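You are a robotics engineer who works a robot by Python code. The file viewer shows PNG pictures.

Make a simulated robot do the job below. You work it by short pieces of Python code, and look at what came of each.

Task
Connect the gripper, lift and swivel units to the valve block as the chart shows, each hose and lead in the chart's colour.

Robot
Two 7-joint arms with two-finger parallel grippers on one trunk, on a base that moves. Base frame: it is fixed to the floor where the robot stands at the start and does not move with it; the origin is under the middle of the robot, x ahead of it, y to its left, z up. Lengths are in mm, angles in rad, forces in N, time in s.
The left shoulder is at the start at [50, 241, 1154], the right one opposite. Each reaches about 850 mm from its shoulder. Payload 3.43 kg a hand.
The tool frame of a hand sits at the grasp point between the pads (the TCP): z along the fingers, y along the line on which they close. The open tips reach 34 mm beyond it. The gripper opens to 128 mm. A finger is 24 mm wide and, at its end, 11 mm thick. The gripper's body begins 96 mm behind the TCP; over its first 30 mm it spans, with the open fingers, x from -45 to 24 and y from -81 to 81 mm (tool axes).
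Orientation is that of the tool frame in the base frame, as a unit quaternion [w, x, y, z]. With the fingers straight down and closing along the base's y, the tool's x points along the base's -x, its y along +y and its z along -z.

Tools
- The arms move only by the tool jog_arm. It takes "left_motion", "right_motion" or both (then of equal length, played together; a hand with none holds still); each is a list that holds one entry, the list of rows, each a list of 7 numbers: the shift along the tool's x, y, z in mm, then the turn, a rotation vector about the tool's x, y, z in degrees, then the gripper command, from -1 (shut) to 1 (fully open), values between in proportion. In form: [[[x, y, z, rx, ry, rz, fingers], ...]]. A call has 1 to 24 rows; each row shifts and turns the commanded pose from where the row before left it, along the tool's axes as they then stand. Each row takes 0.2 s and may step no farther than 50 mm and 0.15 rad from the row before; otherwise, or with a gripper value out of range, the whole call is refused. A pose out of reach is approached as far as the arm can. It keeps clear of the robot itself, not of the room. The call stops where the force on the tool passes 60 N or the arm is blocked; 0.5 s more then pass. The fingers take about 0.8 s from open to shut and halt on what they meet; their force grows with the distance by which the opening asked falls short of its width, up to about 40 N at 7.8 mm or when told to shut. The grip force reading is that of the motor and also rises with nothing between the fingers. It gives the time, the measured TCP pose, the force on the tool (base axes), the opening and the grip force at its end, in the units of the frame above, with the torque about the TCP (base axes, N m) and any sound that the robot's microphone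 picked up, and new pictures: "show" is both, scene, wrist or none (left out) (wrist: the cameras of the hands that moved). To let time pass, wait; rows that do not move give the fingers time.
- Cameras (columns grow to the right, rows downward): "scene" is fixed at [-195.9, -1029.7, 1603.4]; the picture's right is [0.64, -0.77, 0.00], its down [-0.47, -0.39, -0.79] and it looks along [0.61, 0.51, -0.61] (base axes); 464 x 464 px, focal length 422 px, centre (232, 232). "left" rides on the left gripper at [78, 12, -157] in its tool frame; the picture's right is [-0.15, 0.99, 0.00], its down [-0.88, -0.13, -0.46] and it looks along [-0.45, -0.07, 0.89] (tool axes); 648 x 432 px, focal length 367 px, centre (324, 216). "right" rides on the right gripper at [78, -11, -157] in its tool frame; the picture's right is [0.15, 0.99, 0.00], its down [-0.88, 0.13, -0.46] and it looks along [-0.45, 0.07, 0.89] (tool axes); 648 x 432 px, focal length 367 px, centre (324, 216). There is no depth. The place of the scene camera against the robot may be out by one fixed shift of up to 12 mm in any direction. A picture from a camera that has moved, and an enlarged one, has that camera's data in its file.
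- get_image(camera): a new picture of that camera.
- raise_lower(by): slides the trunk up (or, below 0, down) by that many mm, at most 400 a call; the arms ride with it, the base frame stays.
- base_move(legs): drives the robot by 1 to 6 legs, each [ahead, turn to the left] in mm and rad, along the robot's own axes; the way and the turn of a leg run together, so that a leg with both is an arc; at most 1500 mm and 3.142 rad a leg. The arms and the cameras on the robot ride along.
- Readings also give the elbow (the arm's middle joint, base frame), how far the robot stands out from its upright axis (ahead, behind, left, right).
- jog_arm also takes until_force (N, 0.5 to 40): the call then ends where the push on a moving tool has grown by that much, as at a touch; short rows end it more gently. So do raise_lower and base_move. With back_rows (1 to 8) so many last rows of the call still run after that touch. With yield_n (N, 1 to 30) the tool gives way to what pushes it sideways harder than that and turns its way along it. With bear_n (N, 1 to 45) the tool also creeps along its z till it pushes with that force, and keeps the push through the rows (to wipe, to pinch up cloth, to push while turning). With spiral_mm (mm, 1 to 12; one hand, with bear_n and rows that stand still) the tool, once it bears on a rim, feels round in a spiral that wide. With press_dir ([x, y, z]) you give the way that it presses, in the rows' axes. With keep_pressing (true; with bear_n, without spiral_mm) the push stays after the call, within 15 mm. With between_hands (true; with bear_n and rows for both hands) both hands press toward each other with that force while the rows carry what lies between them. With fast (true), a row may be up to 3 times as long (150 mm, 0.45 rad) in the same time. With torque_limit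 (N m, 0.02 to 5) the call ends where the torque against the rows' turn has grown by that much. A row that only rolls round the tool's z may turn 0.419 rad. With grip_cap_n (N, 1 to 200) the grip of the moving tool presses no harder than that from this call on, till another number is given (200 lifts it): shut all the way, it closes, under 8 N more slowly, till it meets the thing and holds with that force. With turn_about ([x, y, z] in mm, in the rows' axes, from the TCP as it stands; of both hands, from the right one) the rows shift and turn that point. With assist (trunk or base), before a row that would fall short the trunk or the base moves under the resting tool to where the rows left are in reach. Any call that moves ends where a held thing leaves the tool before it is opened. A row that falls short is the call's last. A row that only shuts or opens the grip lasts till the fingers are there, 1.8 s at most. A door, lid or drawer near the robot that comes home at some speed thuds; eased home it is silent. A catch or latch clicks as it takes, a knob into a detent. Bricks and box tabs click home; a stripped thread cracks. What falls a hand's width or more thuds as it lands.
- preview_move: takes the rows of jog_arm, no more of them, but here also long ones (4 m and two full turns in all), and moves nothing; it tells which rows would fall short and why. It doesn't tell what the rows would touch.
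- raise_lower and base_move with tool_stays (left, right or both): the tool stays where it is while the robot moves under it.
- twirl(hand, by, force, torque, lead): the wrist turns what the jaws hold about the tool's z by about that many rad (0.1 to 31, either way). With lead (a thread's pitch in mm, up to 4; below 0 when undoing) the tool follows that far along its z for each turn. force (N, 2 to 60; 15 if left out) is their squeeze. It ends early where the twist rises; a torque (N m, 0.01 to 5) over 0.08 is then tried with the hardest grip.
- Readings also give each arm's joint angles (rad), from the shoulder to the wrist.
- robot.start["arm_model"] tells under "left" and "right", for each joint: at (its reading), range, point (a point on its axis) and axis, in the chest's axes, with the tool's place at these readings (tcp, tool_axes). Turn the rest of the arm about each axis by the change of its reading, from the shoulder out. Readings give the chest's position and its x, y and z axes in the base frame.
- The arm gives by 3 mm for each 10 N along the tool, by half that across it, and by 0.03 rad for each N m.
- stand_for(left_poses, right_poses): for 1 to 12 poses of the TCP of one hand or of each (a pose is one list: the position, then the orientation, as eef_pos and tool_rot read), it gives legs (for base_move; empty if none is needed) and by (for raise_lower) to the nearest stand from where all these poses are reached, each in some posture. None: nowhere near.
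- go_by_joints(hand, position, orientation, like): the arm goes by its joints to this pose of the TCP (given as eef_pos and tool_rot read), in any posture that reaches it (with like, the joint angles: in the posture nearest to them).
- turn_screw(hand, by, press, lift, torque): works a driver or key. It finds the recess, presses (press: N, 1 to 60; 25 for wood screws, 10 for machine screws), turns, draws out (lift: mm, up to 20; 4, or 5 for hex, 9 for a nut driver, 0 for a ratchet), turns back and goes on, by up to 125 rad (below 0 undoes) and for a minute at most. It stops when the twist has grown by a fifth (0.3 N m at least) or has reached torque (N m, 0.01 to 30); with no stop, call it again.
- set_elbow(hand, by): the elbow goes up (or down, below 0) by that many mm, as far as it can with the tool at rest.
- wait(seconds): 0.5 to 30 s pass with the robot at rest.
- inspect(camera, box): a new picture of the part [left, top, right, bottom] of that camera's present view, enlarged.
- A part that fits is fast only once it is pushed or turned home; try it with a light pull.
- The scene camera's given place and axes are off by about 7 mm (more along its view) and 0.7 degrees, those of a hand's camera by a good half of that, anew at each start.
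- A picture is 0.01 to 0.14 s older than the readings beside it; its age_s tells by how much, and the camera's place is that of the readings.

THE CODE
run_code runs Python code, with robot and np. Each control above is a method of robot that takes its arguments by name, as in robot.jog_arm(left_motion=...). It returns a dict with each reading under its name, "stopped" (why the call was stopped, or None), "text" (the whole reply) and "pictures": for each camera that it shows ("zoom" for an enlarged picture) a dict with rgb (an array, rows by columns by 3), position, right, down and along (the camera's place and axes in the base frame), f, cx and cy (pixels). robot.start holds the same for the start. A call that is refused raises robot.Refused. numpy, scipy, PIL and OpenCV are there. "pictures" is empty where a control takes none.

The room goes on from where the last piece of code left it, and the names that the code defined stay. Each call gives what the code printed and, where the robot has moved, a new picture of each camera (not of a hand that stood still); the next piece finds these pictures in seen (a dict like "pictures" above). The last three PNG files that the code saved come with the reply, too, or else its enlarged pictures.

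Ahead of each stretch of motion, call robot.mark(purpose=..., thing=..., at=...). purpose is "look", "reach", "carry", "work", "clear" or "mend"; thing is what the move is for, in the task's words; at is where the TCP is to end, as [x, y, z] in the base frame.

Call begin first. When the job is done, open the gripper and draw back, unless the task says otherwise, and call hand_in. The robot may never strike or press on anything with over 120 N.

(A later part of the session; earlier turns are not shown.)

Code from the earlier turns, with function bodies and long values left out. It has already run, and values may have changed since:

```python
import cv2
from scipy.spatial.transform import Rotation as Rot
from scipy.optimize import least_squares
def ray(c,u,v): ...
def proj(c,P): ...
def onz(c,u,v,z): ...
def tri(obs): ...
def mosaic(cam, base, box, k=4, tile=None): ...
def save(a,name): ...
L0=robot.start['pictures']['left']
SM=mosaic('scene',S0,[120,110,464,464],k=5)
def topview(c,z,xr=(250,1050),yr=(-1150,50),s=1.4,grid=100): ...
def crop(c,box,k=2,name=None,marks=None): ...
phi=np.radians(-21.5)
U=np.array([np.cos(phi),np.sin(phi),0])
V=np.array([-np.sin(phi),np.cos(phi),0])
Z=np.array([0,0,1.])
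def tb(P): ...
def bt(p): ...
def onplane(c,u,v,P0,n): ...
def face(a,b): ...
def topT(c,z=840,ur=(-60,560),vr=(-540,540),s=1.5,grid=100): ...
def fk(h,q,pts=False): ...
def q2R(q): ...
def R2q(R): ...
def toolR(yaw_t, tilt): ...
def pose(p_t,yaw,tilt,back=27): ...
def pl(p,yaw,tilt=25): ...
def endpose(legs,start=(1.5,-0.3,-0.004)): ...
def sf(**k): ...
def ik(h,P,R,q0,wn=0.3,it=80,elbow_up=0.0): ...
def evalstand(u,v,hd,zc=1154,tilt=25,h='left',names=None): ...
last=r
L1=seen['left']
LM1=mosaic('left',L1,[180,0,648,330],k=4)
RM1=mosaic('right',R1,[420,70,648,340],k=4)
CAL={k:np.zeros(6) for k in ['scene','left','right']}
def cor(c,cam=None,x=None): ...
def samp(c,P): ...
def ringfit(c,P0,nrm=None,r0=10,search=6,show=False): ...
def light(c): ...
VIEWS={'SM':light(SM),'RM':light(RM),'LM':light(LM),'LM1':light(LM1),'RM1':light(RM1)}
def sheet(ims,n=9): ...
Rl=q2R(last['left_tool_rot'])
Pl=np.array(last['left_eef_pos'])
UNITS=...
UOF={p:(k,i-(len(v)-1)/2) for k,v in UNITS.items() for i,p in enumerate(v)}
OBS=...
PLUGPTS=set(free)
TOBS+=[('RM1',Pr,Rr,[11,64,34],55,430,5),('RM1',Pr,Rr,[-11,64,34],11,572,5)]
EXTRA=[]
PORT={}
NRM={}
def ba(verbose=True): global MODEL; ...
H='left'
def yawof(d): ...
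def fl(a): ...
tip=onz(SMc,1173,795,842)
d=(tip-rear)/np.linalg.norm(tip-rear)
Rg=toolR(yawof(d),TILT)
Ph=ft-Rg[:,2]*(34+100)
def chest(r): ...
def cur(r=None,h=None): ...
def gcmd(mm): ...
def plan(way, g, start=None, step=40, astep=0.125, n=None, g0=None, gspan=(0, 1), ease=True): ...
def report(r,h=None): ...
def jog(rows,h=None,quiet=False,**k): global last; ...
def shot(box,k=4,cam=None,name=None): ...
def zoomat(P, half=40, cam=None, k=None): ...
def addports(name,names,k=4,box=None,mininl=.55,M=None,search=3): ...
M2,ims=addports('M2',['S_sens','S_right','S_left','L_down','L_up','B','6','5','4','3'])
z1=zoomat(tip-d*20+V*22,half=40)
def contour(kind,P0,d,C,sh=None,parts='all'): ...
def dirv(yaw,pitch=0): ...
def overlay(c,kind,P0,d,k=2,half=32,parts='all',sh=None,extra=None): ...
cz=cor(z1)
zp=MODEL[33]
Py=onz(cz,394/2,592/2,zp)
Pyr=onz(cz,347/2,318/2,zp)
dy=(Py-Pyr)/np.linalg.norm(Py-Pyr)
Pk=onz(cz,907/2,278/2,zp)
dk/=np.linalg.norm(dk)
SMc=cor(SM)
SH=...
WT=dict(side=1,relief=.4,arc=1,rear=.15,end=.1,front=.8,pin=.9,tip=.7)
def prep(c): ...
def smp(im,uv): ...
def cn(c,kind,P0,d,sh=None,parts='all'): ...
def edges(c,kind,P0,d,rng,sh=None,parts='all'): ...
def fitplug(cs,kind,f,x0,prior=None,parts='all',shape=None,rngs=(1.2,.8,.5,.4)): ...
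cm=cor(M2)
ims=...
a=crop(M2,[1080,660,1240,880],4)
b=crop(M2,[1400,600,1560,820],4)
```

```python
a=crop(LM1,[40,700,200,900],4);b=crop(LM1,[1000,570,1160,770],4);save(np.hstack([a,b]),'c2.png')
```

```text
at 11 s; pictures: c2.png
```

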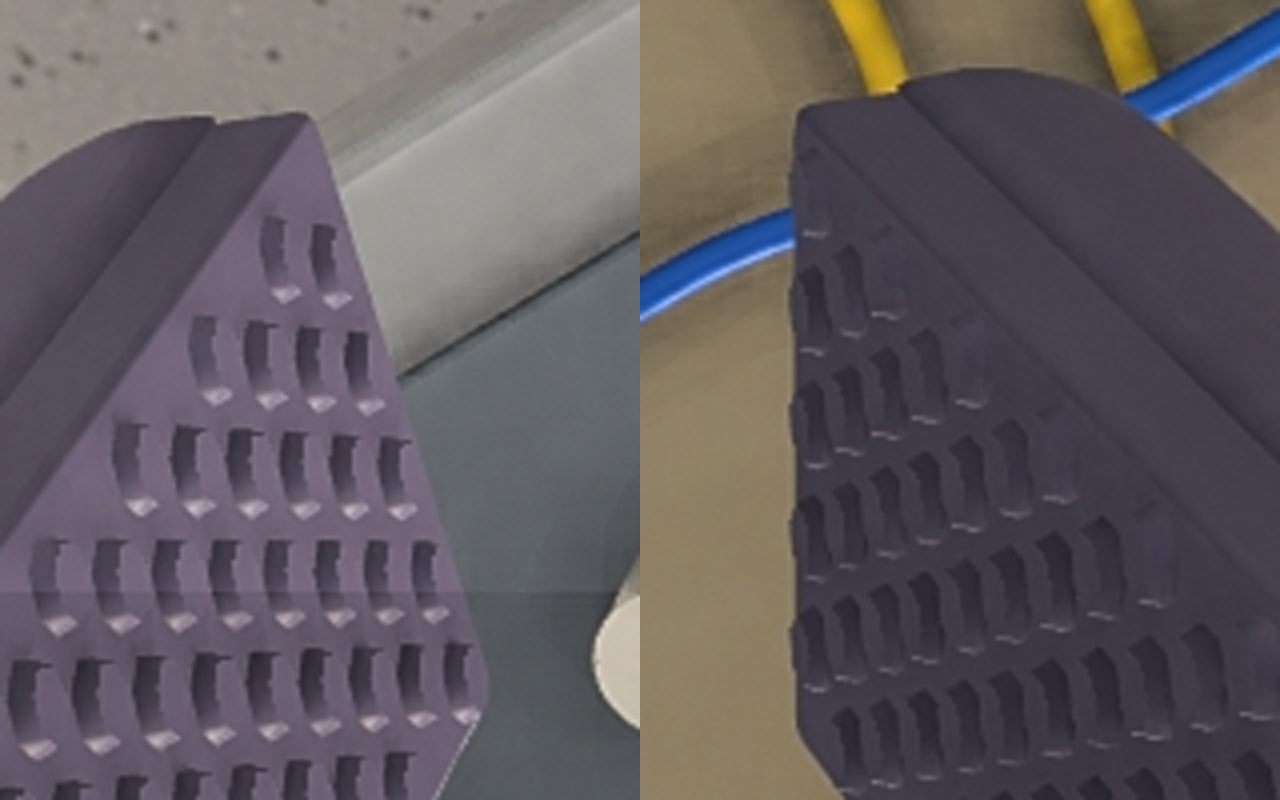

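```python
SH={'Y':dict(r=6.75,sb=-7.9,sr=-27.3,rp=2.,sp=8.7,rr=3.6,se=-34.8),'H':dict(r=6.6,sb=-8.,sr=-27.5,rp=2.95,sp=14.6,rr=3.6,se=-34.8)}
TOBS=[t for t in TOBS if t[0]=='RM1'];TOBS=[(v,P0,R0,[p[0]*1.03,64.8,33.8],a,b,s) for v,P0,R0,p,a,b,s in TOBS]
FOBS=[('LM1',(Pl,Rl),128.,[(1,-1,0,117,728),(1,-1,1,93.75,729),(-1,-1,0,162.3,875),(1,1,0,1040,596.5),(1,1,1,1064.75,591.5),(-1,1,0,1039.3,752.5)]),
('M2',M2['tool'],43.9,[(1,-1,0,1128.75,686.75),(1,-1,1,1104.25,687.5),(1,1,0,1452.5,640.5),(1,1,1,1476.5,634.5)])]
src=open('/dev/null').read()
def ba(verbose=True):
    global MODEL,SD
    pts=sorted({o[1] for o in OBS}-set(UOF));views=list(VIEWS)
    x0=[*CAL['scene'],*CAL['left'],*CAL['right']]+list(MODEL[18:34])+[11.5,.8,33.7,4.2]
    for p in pts: x0+=list(tri([(cor(VIEWS[o[0]]),o[2],o[3]) for o in OBS if o[1]==p])[0])
    nv=len(x0);x0+=[0]*(6*len(views))
    def unpack(x):
        cal={'scene':x[0:6],'left':x[6:12],'right':x[12:18]};P={};N={}
        for j,(k,v) in enumerate(UNITS.items()):
            u,w,a=x[18+3*j:21+3*j];n=U*np.cos(a)+V*np.sin(a);t=np.array([-n[1],n[0],0]);c=bt([u,w,0]);c[2]=x[30]
            for p in v: P[p]=c-t*UOF[p][1]*(x[31] if k=='V' else x[32]);N[p]=n
        for j,p in enumerate(pts): P[p]=x[38+3*j:41+3*j]
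        return cal,P,N
    byv={v:[o for o in OBS if o[0]==v] for v in views}
    def res(x,det=False):
        cal,P,N=unpack(x);out=[];D=[]
        for i,v in enumerate(views):
            if not byv[v]: continue
            C=cor(VIEWS[v],x=cal[VIEWS[v]['cam']]+x[nv+6*i:nv+6*i+6]);a=np.array([o[2:] for o in byv[v]])
            e=proj(C,np.array([P[o[1]] for o in byv[v]]))-a[:,:2];out+=list((e/a[:,2:]).ravel());D+=[(v,o[1],ee) for o,ee in zip(byv[v],e)]
        for v,P0,R0,p,a,b,s in TOBS:
            e=proj(cor(VIEWS[v],x=cal[VIEWS[v]['cam']]),P0+R0@p)-[a,b];out+=list(e/s);D.append((v,p,e))
        hw,dy,zt_,ds=x[34:38]
        for v,(P0,R0),gap,l in FOBS:
            C=cor(VIEWS[v],x=cal['left'])
            for sx,sy,seam,a,b in l:
                p=np.array([sx*(hw+.25*seam),sy*(gap/2+(ds if seam else dy)),zt_+.2*seam]);e=proj(C,P0+R0@p)-[a,b];out+=list(e/(1.2 if sx>0 else 2.5));D.append((v,(sx,sy,seam),e))
        out+=[(hw-11.6)/.4,(dy-.8)/.5,(zt_-33.8)/.5]
        out+=list(x[0:3]/12)+list(x[3:6]/.012)+list(x[6:9]/3)+list(x[9:12]/.006)+list(x[12:15]/3)+list(x[15:18]/.006)
        for i,v in enumerate(views):
            y=x[nv+6*i:nv+6*i+6];k=.01 if VIEWS[v]['cam']=='scene' else 1
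            out+=list(y[:3]/(.35*k))+list(y[3:]/(.0012*k))
        out+=[(P[p][2]-x[33])/.6 for p in pts if p in PLUGPTS]+[(x[31]-x[32])/.3]+[x[20+3*j]/.1 for j in range(4)]
        for f in EXTRA: out+=list(np.atleast_1d(f(P,N,x)))
        return D if det else np.array(out)
    o=least_squares(res,np.array(x0,float),loss='soft_l1',x_scale='jac',max_nfev=25);x=o.x
    cal,P,N=unpack(x);CAL.update({k:v.copy() for k,v in cal.items()});PORT.update(P);NRM.update(N)
    sd=np.sqrt(np.diag(np.linalg.pinv(o.jac.T@o.jac)));MODEL=x;SD=sd
    print('cost',round(o.cost,1),'n',len(o.fun))
    for i,k in enumerate(cal):
        if verbose or k=='left': print(k,cal[k][:3],np.degrees(cal[k][3:]),'+-',sd[6*i:6*i+3],np.degrees(sd[6*i+3:6*i+6]))
    for j,k in enumerate(UNITS): print(k,x[18+3*j:20+3*j],np.degrees(x[20+3*j]).round(2),'+-',sd[18+3*j:20+3*j],np.degrees(sd[20+3*j]).round(2))
    print('port z, pitch V, pitch unit, plug z',x[30:34],sd[30:34],'finger',x[34:38])
    if verbose:
        for v,p,e in res(x,True):
            if np.abs(e).max()>2.5: print('  ',v,p,e)
def ontable(c,kind,P0,yaw,z=None,pitch=0):
    z=MODEL[33] if z is None else z
    f=lambda x:(np.array([x[0],x[1],z]),dirv(x[2],pitch))
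    # coarse search, then the edge fit
    im=prep(c);best=(-1,)
    for dyaw in (-6,-3,0,3,6):
        d=dirv(yaw+dyaw);P1=np.array([P0[0],P0[1],z])+dirv(yaw)*-14+d*14
        uv,n,L=cn(c,kind,P1,d);w=np.array([WT[l] for l in L]);sc=c['f']/((P1-c['position'])@c['along'])
        g=np.arange(-4,4.01,.5);DX,DY=[a.ravel() for a in np.meshgrid(g,g)]
        D=np.stack([DX,DY,0*DX],1);sh=proj(c,P1+D)-proj(c,P1);h=max(1.2,.4*sc)
        q=uv[None]+sh[:,None];s=(np.minimum(np.linalg.norm(smp(im,q+n*h)-smp(im,q-n*h),axis=2),50)*w).sum(1);i=s.argmax()
        if s[i]>best[0]: best=(s[i],P1+D[i],yaw+dyaw)
    x,q=fitplug([c],kind,f,[best[1][0],best[1][1],best[2]],rngs=(.8,.5,.4))
    return f(x)[0],x[2],q
guess={'Y3a':('Y',[370,-156.4],-3),'Y3b':('Y',[359,-203],-12),'K2b':('H',[349.6,-115.3],-5.5),'K2a':('H',[346,-65],0),'B2b':('H',[235,-325],-95),'B2a':('H',[189,-308],-92),'B3a':('H',[63,-416],-92),'B3b':('H',[111,-418],-93),'B1b':('H',[307,69],-25)}
for nm,M,names in [('SM',SM,list(guess)),('M2',M2,['Y3a','Y3b','K2a','K2b','B2b']),('LM1',LM1,['K2a','B2a','B2b','B3a','B3b','B1b']),('RM1',RM1,['B2a','B2b','B3a','B3b'])]:
    c=cor(M)
    for k in names:
        kind,p,yaw=guess[k];P,y,q=ontable(c,kind,bt([*p,9]),yaw);print(nm,k,tb(P),round(y,1),round(q,2))
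        if q>.8: OBS.append((nm,k,*proj(c,P-dirv(y)*8),1.0));PLUGPTS.add(k)
ba()
```

```text
SM Y3a [ 370.25 -155.94    9.1 ] -1.5 1.0
SM Y3b [ 358.86 -202.76    9.1 ] -15.9 0.97
SM K2b [ 349.55 -114.72    9.1 ] -4.7 1.0
SM K2a [344.8  -63.62   9.1 ] 1.6 0.92
SM B2b [ 235.9  -325.32    9.1 ] -96.1 1.0
SM B2a [ 188.75 -307.91    9.1 ] -92.9 1.0
SM B3a [  62.61 -416.57    9.1 ] -92.5 0.95
SM B3b [ 110.81 -418.35    9.1 ] -93.5 0.97
SM B1b [308.42  68.09   9.1 ] -27.1 1.0
M2 Y3a [ 370.13 -156.41    9.1 ] -2.9 0.98
M2 Y3b [ 358.62 -202.93    9.1 ] -15.7 0.99
M2 K2a [345.22 -64.61   9.1 ] 0.4 0.94
M2 K2b [ 349.89 -115.34    9.1 ] -5.5 0.98
M2 B2b [ 235.65 -325.54    9.1 ] -96.6 0.84
LM1 K2a [345.18 -64.34   9.1 ] 0.3 0.98
LM1 B2a [ 189.12 -307.53    9.1 ] -92.6 0.98
LM1 B2b [ 236.31 -324.87    9.1 ] -95.9 0.97
LM1 B3a [  63.22 -416.11    9.1 ] -92.7 0.98
LM1 B3b [ 111.17 -417.94    9.1 ] -93.4 0.98
LM1 B1b [308.36  67.7    9.1 ] -25.1 0.95
RM1 B2a [ 189.46 -307.77    9.1 ] -93.0 0.99
RM1 B2b [ 236.5  -325.22    9.1 ] -97.6 0.97
RM1 B3a [  63.08 -416.3     9.1 ] -92.7 0.99
RM1 B3b [ 111.38 -418.18    9.1 ] -93.4 0.99
cost 47.8 n 300
scene [-4.87  5.12 13.29] [ 0.01 -0.43 -0.78] +- [1.7  2.12 1.34] [0.09 0.09 0.09]
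left [-2.83 -1.41 -3.63] [-0.13  0.41  0.05] +- [0.3  0.55 0.81] [0.1  0.08 0.07]
right [ 0.4   3.72 -4.45] [0.36 0.53 0.34] +- [0.86 1.03 1.33] [0.17 0.11 0.11]
G [238.78 350.25] -1.66 +- [1.04 0.84] 0.49
V [458.22  54.25] -2.0 +- [0.97 0.74] 0.12
L [ 463.77 -209.61] -4.53 +- [0.96 0.61] 0.32
S [ 377.42 -362.88] -1.71 +- [0.88 0.59] 0.19
port z, pitch V, pitch unit, plug z [878.37  36.01  36.06 844.97] [0.93 0.08 0.09 1.  ] finger [11.87  0.81 33.93  4.23]
   LM1 (1, -1, 0) [ 0.57 -3.44]
   LM1 (1, -1, 1) [ 0.3  -3.27]
   LM1 (-1, -1, 0) [ 1.   -3.44]
   LM1 (1, 1, 0) [ 0.92 -2.96]
   LM1 (1, 1, 1) [ 1.1  -3.76]
   M2 (1, -1, 0) [-0.79  6.59]
   M2 (1, -1, 1) [-0.4   7.07]
   M2 (1, 1, 0) [-1.76  7.13]
   M2 (1, 1, 1) [-1.48  7.46]
at 11 s; pictures: none, as the robot has not moved
```

```python
def mount(c,P,R):
    A=np.stack([c['right'],c['down'],c['along']],1);return R.T@(c['position']-P),R.T@A
for c,t in [(L0,cur(robot.start)),(L1,(Pl,Rl)),(LM1,(Pl,Rl)),(last['pictures']['left'],cur()),(M2,cur()),(z1,cur())]:
    p,A=mount(c,*t);print(p,np.degrees(Rot.from_matrix(A).as_rotvec()))
g=robot.get_image(camera='left');print(g['text'],g.keys())
g=robot.preview_move(left_motion=[[[0,0,0,0,0,0,gcmd(44)]]]);print(g['text'],g.keys())
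print(last['text'])
```

```text
[  77.92   11.34 -157.3 ] [-20.12 -23.13  96.24]
[  75.97   11.95 -157.63] [-19.97 -23.28  96.44]
[  75.97   11.95 -157.63] [-19.97 -23.28  96.44]
[  76.92   12.41 -157.95] [-19.85 -23.15  96.47]
[  76.92   12.41 -157.95] [-19.85 -23.15  96.47]
[  76.92   12.41 -157.95] [-19.85 -23.15  96.47]
taken dict_keys(['stopped', 'text', 'taken', 'pictures'])
every row is in reach dict_keys(['stopped', 'text', 'every row is in reach', 'pictures'])
time: 11.2
left_eef_pos: [568.7, -708.4, 961.7]
left_tool_rot: [0.211, 0.211, 0.953, -0.047]
left_force: [0.2, 0.0, 0.7]
left_moment: [-0.01, 0.02, -0.01]
left_finger_gap: 43.9
left_grasp_force: 0.1
left_joint angles: [1.918, 0.789, -1.894, 2.103, -1.834, 1.41, -1.485]
left_elbow: [588.6, -391.4, 1225.3]
right_eef_pos: [2.4, -1030.4, 1161.1]
right_tool_rot: [0.0, 0.369, 0.929, 0.0]
right_force: [0.1, 0.1, 0.1]
right_moment: [-0.03, 0.02, 0.02]
right_finger_gap: 128.2
right_grasp_force: 0.0
right_joint angles: [0.325, 1.957, 0.253, 1.922, 2.162, -1.953, 0.454]
right_elbow: [-257.0, -934.9, 1274.0]
left joints allow a turn about the tool's z of: [1.571, -4.538]
trunk travel left (down, up): [-325.0, 76.0]
robot x, y, heading: [82.0, -530.0, -0.759]
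stands out: [507.0, 280.0, 514.0, 596.0]
chest position: [84.4, -530.4, 1153.4]
chest axes: [[0.7268, -0.6869, -0.0001], [0.6869, 0.7268, -0.0001], [0.0001, 0.0, 1.0]]
at 11 s; pictures: scene
```

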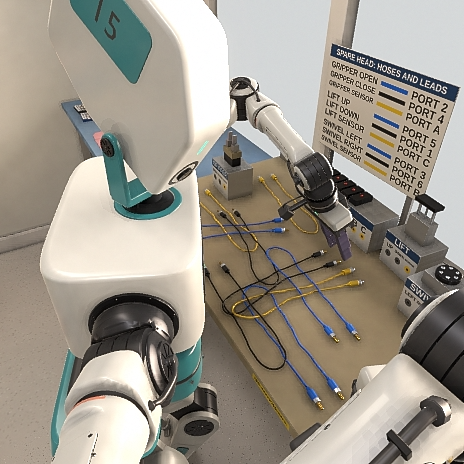

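```python
MOUNT_P=np.array([77.7,11.9,-157.3]);MOUNT_R=Rot.from_rotvec(np.radians([-19.98,-23.19,96.38])).as_matrix()
def toolof(c):
    # c: an uncorrected left picture
    A=np.stack([c['right'],c['down'],c['along']],1);u_,_,v_=np.linalg.svd(A);A=u_@v_
    R=A@MOUNT_R.T;return np.array(c['position'])-R@MOUNT_P,R
FOBS=[(v,toolof(VIEWS[v]),g,l) for v,t,g,l in FOBS]
ba()
nv=len(MODEL)-6*len(VIEWS)
for i,v in enumerate(VIEWS): print(v,MODEL[nv+6*i:nv+6*i+3],np.degrees(MODEL[nv+6*i+3:nv+6*i+6]))
P,R=toolof(M2);print('tool by camera',R.T@(Ph-P),np.degrees(Rot.from_matrix(R.T@Rg).as_rotvec()))
c,Rb=chest(last);p,Rt=fk(H,last['left_joint angles']);print('fk',R.T@(c+Rb@p-P))
```

```text
cost 16.7 n 300
scene [-4.05  4.92 13.62] [ 0.03 -0.39 -0.75] +- [1.57 2.1  1.35] [0.09 0.08 0.08]
left [-2.51  0.04 -2.87] [-0.14  0.37  0.11] +- [0.26 0.52 0.7 ] [0.11 0.07 0.05]
right [ 0.73  3.2  -4.44] [0.18 0.46 0.34] +- [0.87 0.94 1.35] [0.16 0.12 0.11]
G [240.73 350.16] -1.74 +- [0.95 0.82] 0.48
V [459.93  53.85] -2.06 +- [0.95 0.67] 0.11
L [ 465.17 -210.07] -4.59 +- [0.96 0.53] 0.32
S [ 378.66 -363.29] -1.78 +- [0.86 0.56] 0.18
port z, pitch V, pitch unit, plug z [878.61  36.02  36.07 845.13] [0.85 0.08 0.09 0.94] finger [11.71  0.75 34.    4.15]
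SM [-0.  0.  0.] [ 0. -0. -0.]
RM [-0.06 -0.03 -0.01] [ 0.01 -0.02  0.02]
LM [-0.01  0.06 -0.02] [-0.03 -0.02 -0.04]
LM1 [-0.1  -0.13 -0.15] [ 0.07 -0.01  0.  ]
RM1 [ 0.09 -0.01 -0.03] [ 0.01  0.04 -0.01]
M2 [-0.01 -0.    0.25] [-0.02  0.04  0.  ]
tool by camera [-1.16  0.51 -0.68] [-0.03 -0.14 -0.02]
fk [1.19 0.65 1.05]
at 11 s; pictures: none, as the robot has not moved
```

```python
TILT=20
def look(P=None,half=42):
    # sharp left picture round a point (or the fingertips), with the tool's pose as the camera gives it
    b=robot.get_image(camera='left')['pictures']['left'];T=toolof(b)
    if P is None: P=T[0]+T[1]@[-3,0,35]
    z=zoomat(P,half=half);z['T']=T
    return z
def now():
    return toolof(robot.get_image(camera='left')['pictures']['left'])
def grasp_pose(P0,yaw,tilt=None,s=-14.5,clear=.6):
    tilt=TILT if tilt is None else tilt
    R=toolR(yaw,tilt);F=P0+dirv(yaw)*s;F[2]=MODEL[33]-6.75+clear+12*np.sin(np.radians(abs(tilt)))
    return F-R[:,2]*34,R
Pp,yw,q=ontable(cor(M2),'Y',bt([369,-156.4,12]),-3);print(tb(Pp),yw,q)
Pg,Rg=grasp_pose(Pp,yw)
robot.mark(purpose='reach',thing='yellow lead for LIFT SENSOR - PORT C, first plug',at=fl(Pg))
rows=plan([(Pg-Rg[:,2]*25,Rg),(Pg,Rg)],gcmd(30),start=now(),step=22,g0=gcmd(44),gspan=(0,.4))
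r=jog(rows)
z=look();P,R=z['T'];print('err',R.T@(Pg-P),np.degrees(Rot.from_matrix(R.T@Rg).as_rotvec()))
Pp2,yw2,q=ontable(cor(z),'Y',Pp,yw);print(tb(Pp2),yw2,q,'in tool',R.T@(Pp2-P))
save(overlay(cor(z),'Y',Pp2,dirv(yw2),k=2.5),'c1.png')
```

```text
[ 369.05 -156.41   12.13] -2.956753703240309 0.9680851063829787
t 12.9 stop None | tip [ 356.67 -156.26   11.26] yaw -3.0 tilt 20.1 F(uvz) [-0.56 -0.22  1.  ] gap 30.1 grip 0.1
   q [ 1.74  0.74 -1.97  1.87 -1.9   1.23 -1.6 ] elbow [216. 129. 354.] base [82.0, -530.0, -0.759]
   > left joints allow a turn about the tool's z of: [1.396, -4.712]
err [1.43 0.61 0.62] [ 0.02  0.16 -0.14]
[ 369.28 -156.8    12.13] -2.766588554136234 0.8617021276595744 in tool [-13.03   0.26  37.78]
at 13 s; pictures: scene, left, c1.png
```

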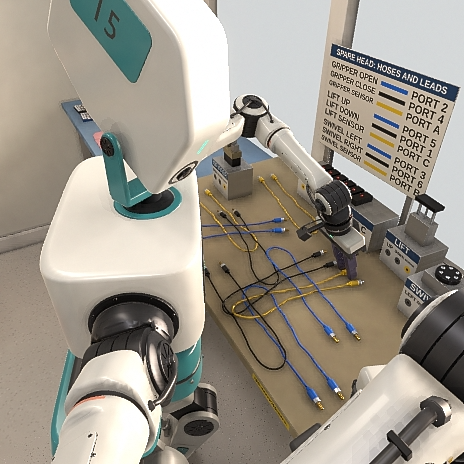

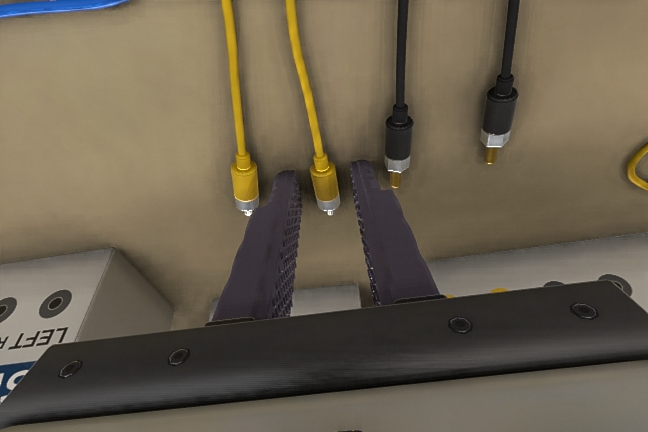

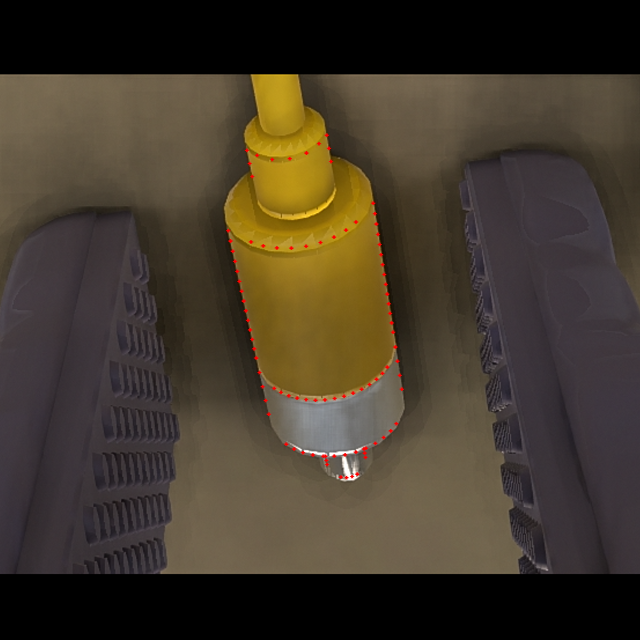

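```python
r=jog([[.7,0.2,0,0,0,0,-1]])
z=look();P,R=z['T']
Pp2,yw2,q=ontable(cor(z),'Y',Pp2,yw);print(tb(Pp2),yw2,q,'in tool',R.T@(Pp2-P),R.T@dirv(yw2))
zc=z;inh0=(R.T@(Pp2-P),R.T@dirv(yw2))
save(overlay(cor(z),'Y',Pp2,dirv(yw2),k=2.5),'c1.png')
```

```text
t 13.9 stop None | tip [ 354.62 -155.25   11.19] yaw -3.0 tilt 20.2 F(uvz) [-1.13  0.41  2.6 ] gap 12.6 grip 39.5
   q [ 1.74  0.75 -1.97  1.87 -1.9   1.23 -1.6 ] elbow [216. 129. 354.] base [82.0, -530.0, -0.759]
   > left joints allow a turn about the tool's z of: [1.396, -4.712]
[ 368.53 -157.47   12.13] -3.496224214301617 0.6914893617021277 in tool [-13.65  -0.24  37.36] [-0.94 -0.01  0.35]
at 16 s; pictures: scene, left, c1.png
```

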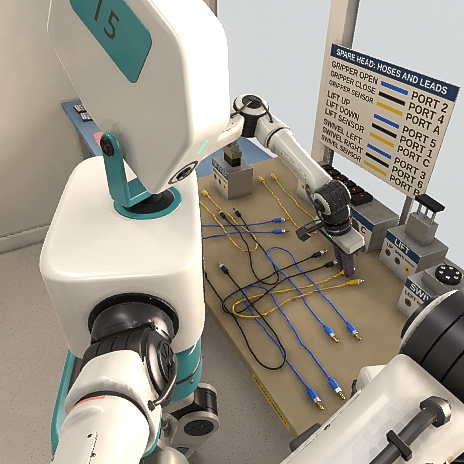

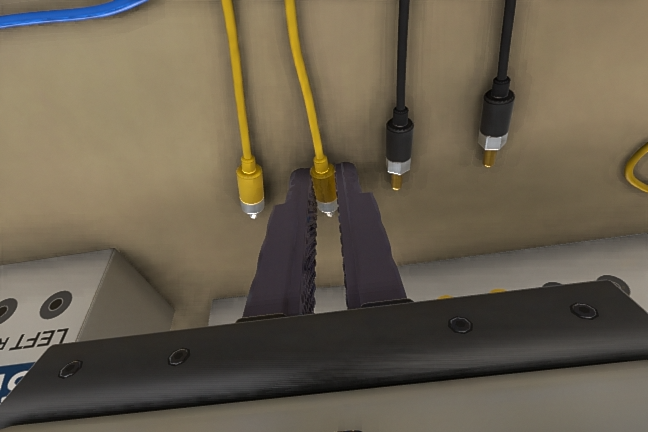

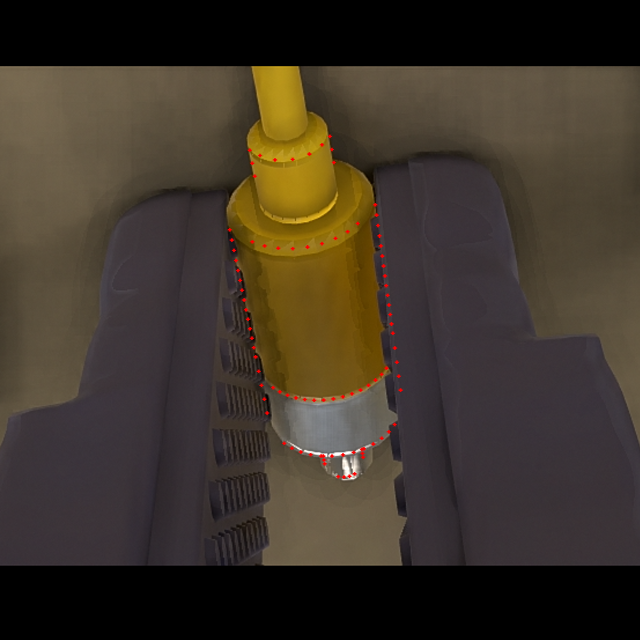

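```python
def port_pose(port,inh,back,dv=0,dz=0):
    n=NRM[port];ph,dh=inh;tilt=np.degrees(np.arctan2(dh[2],-dh[0]))
    R=toolR(yawof(n),tilt);return PORT[port]-n*back+np.cross(Z,n)*dv+Z*dz-R@ph,R
inh=(np.array([-13.65,-.1,37.4]),np.array([-np.cos(np.radians(20.2)),0,np.sin(np.radians(20.2))]))
Pt,Rt=port_pose('C',inh,19);P,R=now()
robot.mark(purpose='carry',thing='yellow lead to valve block PORT C',at=fl(port_pose('C',inh,0)[0]))
rows=plan([(P+Z*25+U*4,R),(Pt-NRM['C']*18+Z*10,Rt),(Pt,Rt)],-1,start=(P,R),step=22)
r=jog(rows)
z=look();zc2=z;P,R=z['T'];print('err',R.T@(Pt-P),np.degrees(Rot.from_matrix(R.T@Rt).as_rotvec()))
zs=zoomat(PORT['C']-NRM['C']*15,half=38.7,cam='scene')
a=overlay(cor(z),'Y',P+R@inh[0],R@inh[1],k=2.5,extra=np.array([PORT['C']]));b=overlay(cor(zs),'Y',P+R@inh[0],R@inh[1],k=2.5,extra=np.array([PORT['C']]))
save(np.hstack([a,b]),'c1.png')
```

```text
t 18.7 stop None | tip [422.41 -87.48  44.36] yaw -2.1 tilt 20.1 F(uvz) [ 0.17 -0.15  0.  ] gap 12.6 grip 40.3
   q [ 1.8   0.9  -1.96  1.72 -1.8   1.21 -1.91] elbow [196. 177. 362.] base [82.0, -530.0, -0.759]
   > left joints allow a turn about the tool's z of: [1.047, -4.887]
err [ 1.52 -1.13 -1.72] [ 0.23  0.03 -0.1 ]
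at 19 s; pictures: scene, left, c1.png
```

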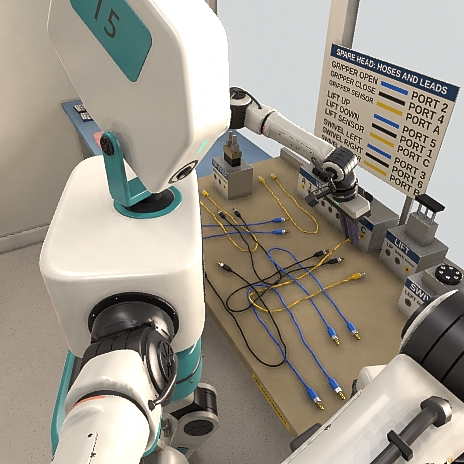

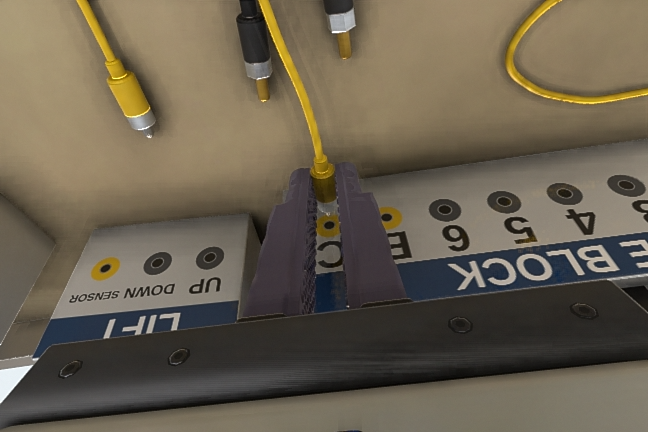

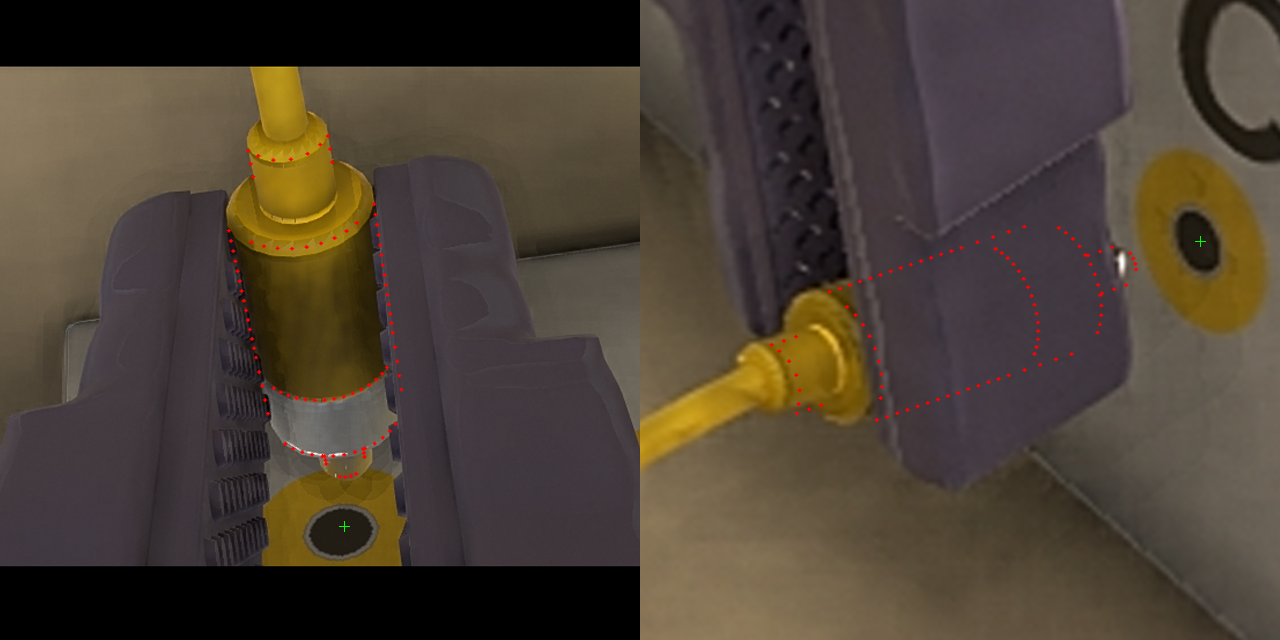

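```python
NV=[10]
def locate(add=True,verbose=True):
    # the left camera's pose against the port rings in view
    b=robot.get_image(camera='left')['pictures']['left'];b['cam']='left';cb=cor(b)
    uv={p:proj(cb,PORT[p]) for p in UOF if (PORT[p]-cb['position'])@cb['along']>50}
    vis=[p for p,(u,v) in uv.items() if 12<u<636 and 10<v<335-u*.1]
    ys=[uv[p][1] for p in vis];xs=[uv[p][0] for p in vis]
    M=mosaic('left',b,[int(max(0,min(xs)-32)),int(max(0,min(ys)-26)),int(min(648,max(xs)+32)),int(min(432,max(ys)+26))],k=4);M['cam']='left';c=cor(M);ob=[]
    for p in vis:
        q,rr,inl,d,im=ringfit(c,PORT[p],NRM[p],r0=9.6,search=2.8)
        if inl>.6 and abs(rr-9.57)<.25: ob.append((p,q,d))
    def res(x):
        C=cor(M,x=CAL['left']+x);return np.r_[np.concatenate([(proj(C,PORT[p])-q)/.8 for p,q,d in ob]),x[:3]/.7,x[3:]/.0015]
    x=np.zeros(6)
    if ob: o=least_squares(res,x,loss='soft_l1');x=o.x
    if verbose: print('rings',[p for p,q,d in ob],'corr',x[:3],np.degrees(x[3:]),'rms px',np.sqrt(np.mean(o.fun[:-6]**2)).round(2)*.8 if ob else None)
    if add and len(ob)>=2:
        NV[0]+=1;nm='W%d'%NV[0];VIEWS[nm]=light(M);OBS.extend([(nm,p,*q,.7) for p,q,d in ob])
    C=cor(M,x=CAL['left']+x);C0=cor(M);P,R=toolof(b)
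    A=np.stack([C['right'],C['down'],C['along']],1);A0=np.stack([C0['right'],C0['down'],C0['along']],1);dR=A@A0.T
    return C['position']+dR@(P-C0['position']),dR@R,x
def offs(port,T,inh):
    P,R=T[:2];n=NRM[port];c=P+R@inh[0]-PORT[port];d=R@inh[1]
    return np.array([c@n,c@np.cross(Z,n),c[2]]),np.array([yawof(d)-yawof(n),np.degrees(np.arcsin(d[2]))])
T=locate();print(offs('C',T,inh),offs('C',now(),inh))
P,R=T[:2]
a=overlay(cor(z,x=CAL['left']+T[2]),'Y',P+R@inh[0],R@inh[1],k=2.5,extra=np.array([PORT['C']]));b=overlay(cor(zs),'Y',P+R@inh[0],R@inh[1],k=2.5,extra=np.array([PORT['C'],P+R@[12,-17,34],P+R@[-12,-17,34],P+R@[12,-7.1,34],P+R@[12,7.1,34]]))
save(np.hstack([a,b]),'c1.png')
```

```text
rings ['3', '4', '5', '6', 'B', 'L_up', 'L_down', 'L_sens'] corr [ 0.34 -0.69 -1.01] [ 0.03 -0.01  0.01] rms px 0.2
(array([-18.18,   1.74,  -0.94]), array([-0.02,  0.  ])) (array([-16.95,   1.28,  -1.06]), array([-0.01,  0.03]))
at 19 s; pictures: c1.png
```

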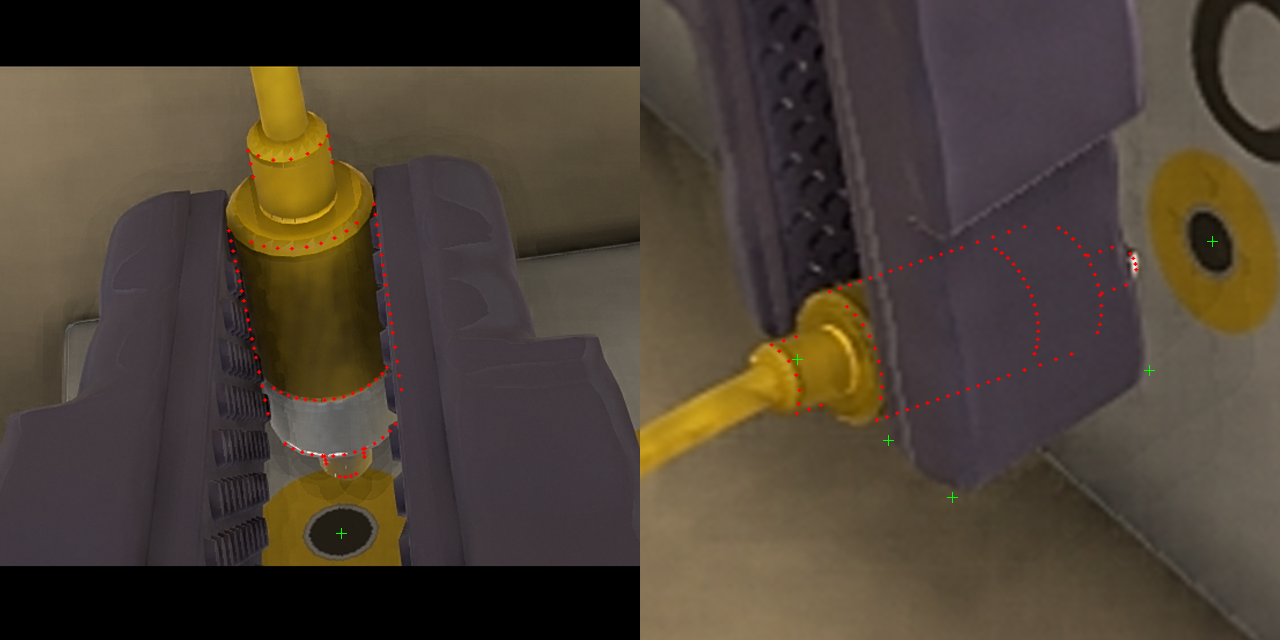

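```python
def lin(R,steps,g): return [fl(R.T@np.asarray(s))+[0,0,0,float(g)] for s in steps]
n=NRM['C'];t=np.cross(Z,n);o,a=offs('C',T,inh);R=T[1]
robot.mark(purpose='work',thing='push yellow lead into PORT C',at=fl(port_pose('C',inh,0)[0]))
c=-t*o[1]-Z*o[2]
steps=[n*3+c*.7,n*3+c*.3]+[n*2]*4+[n*1.2]*3+[n*.8]*6
r=jog(lin(R,steps,-1),until_force=14)
T=locate();print(offs('C',T,inh),r['left_moment'])
z=look();P,R=T[:2]
zs=zoomat(PORT['C']-NRM['C']*15,half=38.7,cam='scene')
a=overlay(cor(z,x=CAL['left']+T[2]),'Y',P+R@inh[0],R@inh[1],k=2.5,extra=np.array([PORT['C']]));b=overlay(cor(zs),'Y',P+R@inh[0],R@inh[1],k=2.5,extra=np.array([PORT['C']]))
save(np.hstack([a,b]),'c1.png')
```

```text
t 22.4 stop None | tip [439.53 -90.47  45.62] yaw -2.1 tilt 19.3 F(uvz) [-9.83  3.12  1.6 ] gap 12.6 grip 40.1
   q [ 1.78  0.85 -1.94  1.62 -1.76  1.21 -1.98] elbow [203. 164. 361.] base [82.0, -530.0, -0.759]
   > left joints allow a turn about the tool's z of: [1.047, -5.061]
   > heard: snap
rings ['4', '5', '6', 'B', 'L_up', 'L_down', 'L_sens'] corr [ 0.07 -0.05  0.36] [0.01 0.03 0.03] rms px 0.2
(array([-0.48, -0.16,  0.09]), array([ 0.09, -0.82])) [0.15, 0.14, 0.01]
at 23 s; pictures: scene, left, c1.png
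```

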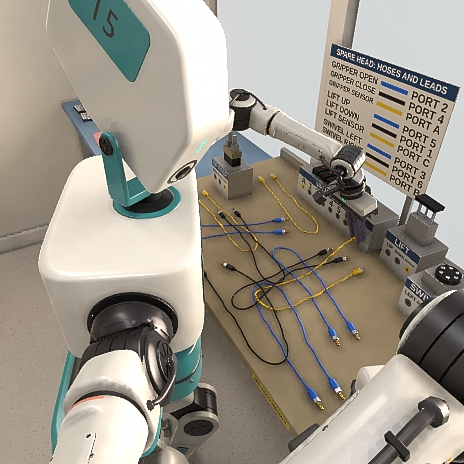

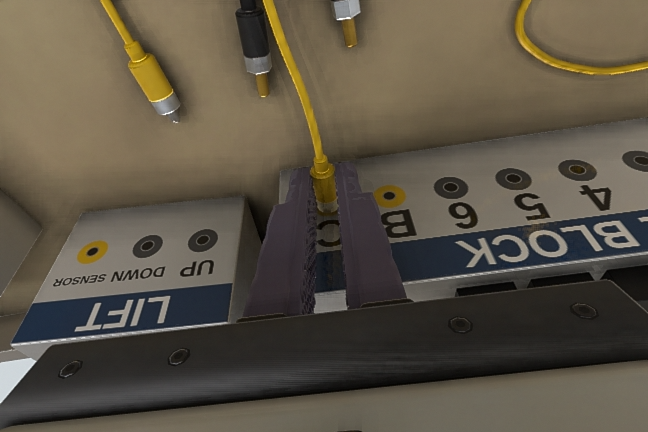

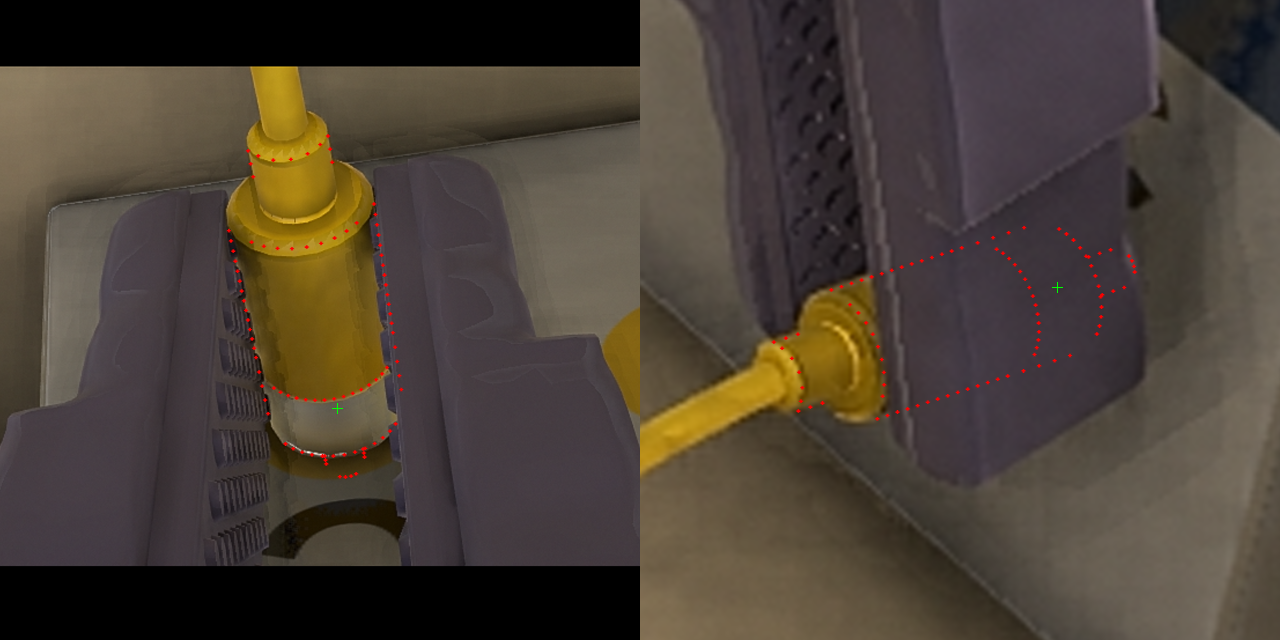

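```python
robot.mark(purpose='work',thing='check yellow lead in PORT C with a light pull',at=fl(port_pose('C',inh,1)[0]))
R=T[1]
r=jog(lin(R,[-n*2.5,-n*2.5,-n*1.6,0*n,0*n],-1))
T=locate(add=False);print(offs('C',T,inh),r['left_moment'])
```

```text
t 23.7 stop None | tip [439.52 -90.45  45.29] yaw -2.0 tilt 20.2 F(uvz) [ 2.75  1.19 -1.2 ] gap 12.6 grip 40.0
   q [ 1.78  0.87 -1.95  1.65 -1.78  1.2  -1.96] elbow [202. 171. 361.] base [82.0, -530.0, -0.759]
   > left joints allow a turn about the tool's z of: [1.047, -5.061]
rings ['4', '5', '6', 'B', 'L_up', 'L_down', 'L_sens'] corr [ 0.46 -0.12 -0.  ] [0.01 0.02 0.04] rms px 0.2
(array([-0.36, -0.2 ,  0.01]), array([0.07, 0.11])) [-0.03, -0.06, 0.04]
at 26 s; pictures: scene, 169_zoom.png, 170_zoom.png, 171_zoom.png
```

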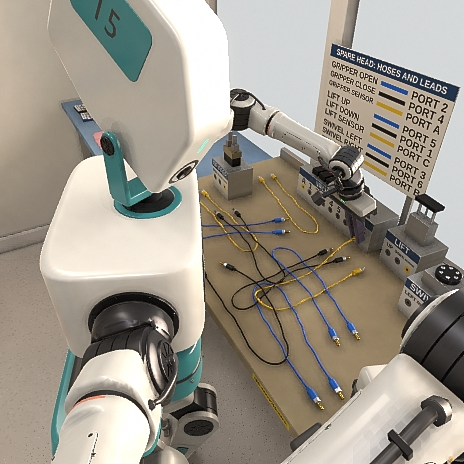

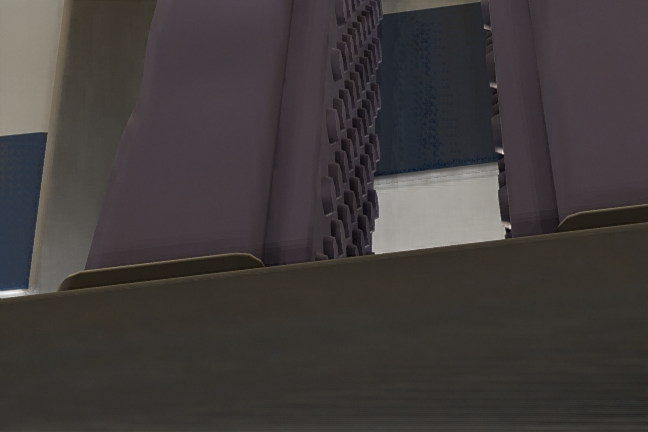

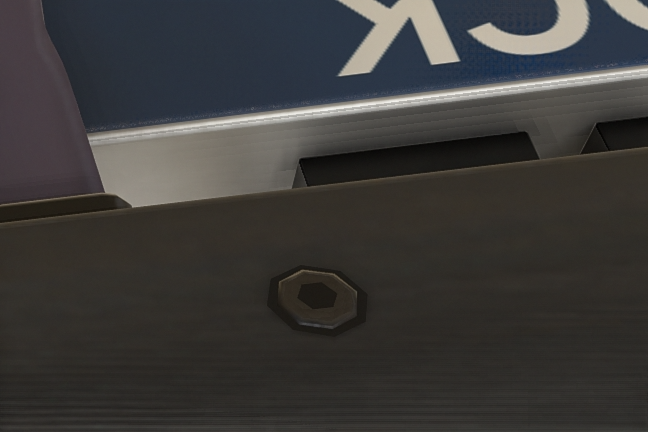

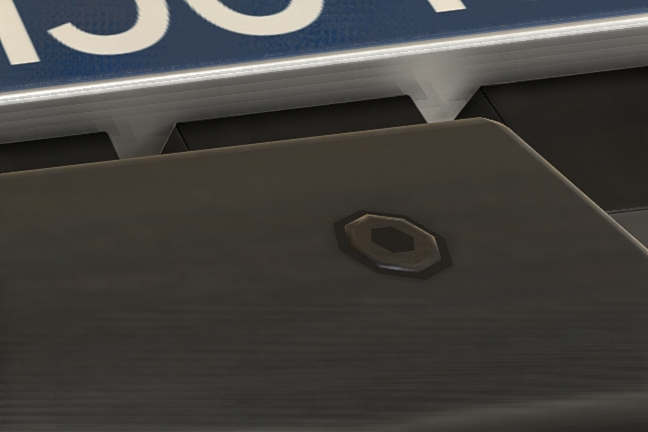

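```python
def overview(name='top.png',s=1.15,raw=False):
    global SV
    b=robot.get_image(camera='scene')['pictures']['scene']
    SV=mosaic('scene',b,[185,140,464,464],k=4);SV['cam']='scene';SV=cor(SV)
    if raw: save(SV['rgb'],name)
    else: save(topT(SV,z=MODEL[33],ur=(-50,520),vr=(-500,460),s=s),name)
overview()
P,yw,q=ontable(SV,'Y',bt([362,-212,12]),-10)
```

```text
at 26 s; pictures: top.png
```

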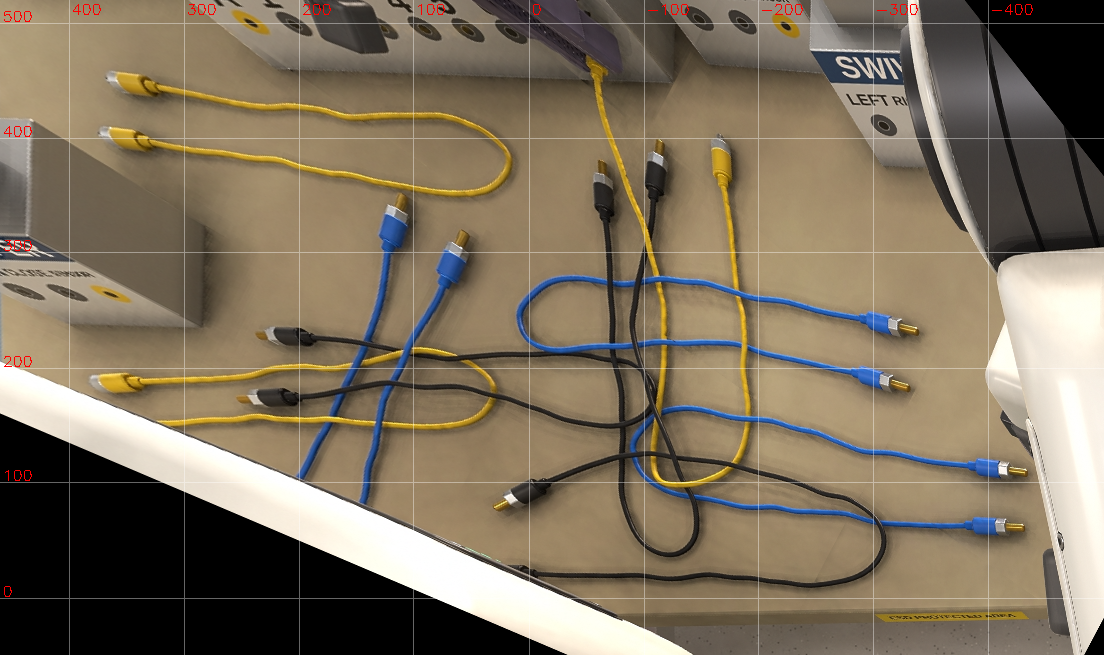

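```python
Pp,yw,q=ontable(SV,'Y',bt([393,-166,12]),5);print(tb(Pp),yw,q)
Pg,Rg=grasp_pose(Pp,yw)
P,R=T[:2]
robot.mark(purpose='clear',thing='yellow lead in PORT C',at=fl(P-R[:,2]*45))
r=jog([[0,0,0,0,0,0,gcmd(24)]],quiet=True)
Ph=Pg-Rg[:,2]*70
robot.mark(purpose='reach',thing='yellow lead for LIFT SENSOR, second plug',at=fl(Pg))
rows=plan([(P-R[:,2]*38,R),(Ph,Rg)],gcmd(30),start=(P-n*1.3,R),step=25,g0=gcmd(24),gspan=(.5,1))
r=jog(rows)
M=shot([170,40,520,260],k=3,name='c1.png')
```

```text
[ 393.94 -166.46   12.13] 4.280561380274441 0.9787234042553191
t 28.5 stop None | tip [ 355.41 -169.17   77.52] yaw 4.3 tilt 19.8 F(uvz) [-0.2   0.24  0.6 ] gap 30.3 grip 0.0
   q [ 1.86  0.69 -1.91  1.83 -1.74  1.37 -1.53] elbow [213. 115. 385.] base [82.0, -530.0, -0.759]
   > left joints allow a turn about the tool's z of: [1.396, -4.538]
at 29 s; pictures: scene, left, c1.png
```

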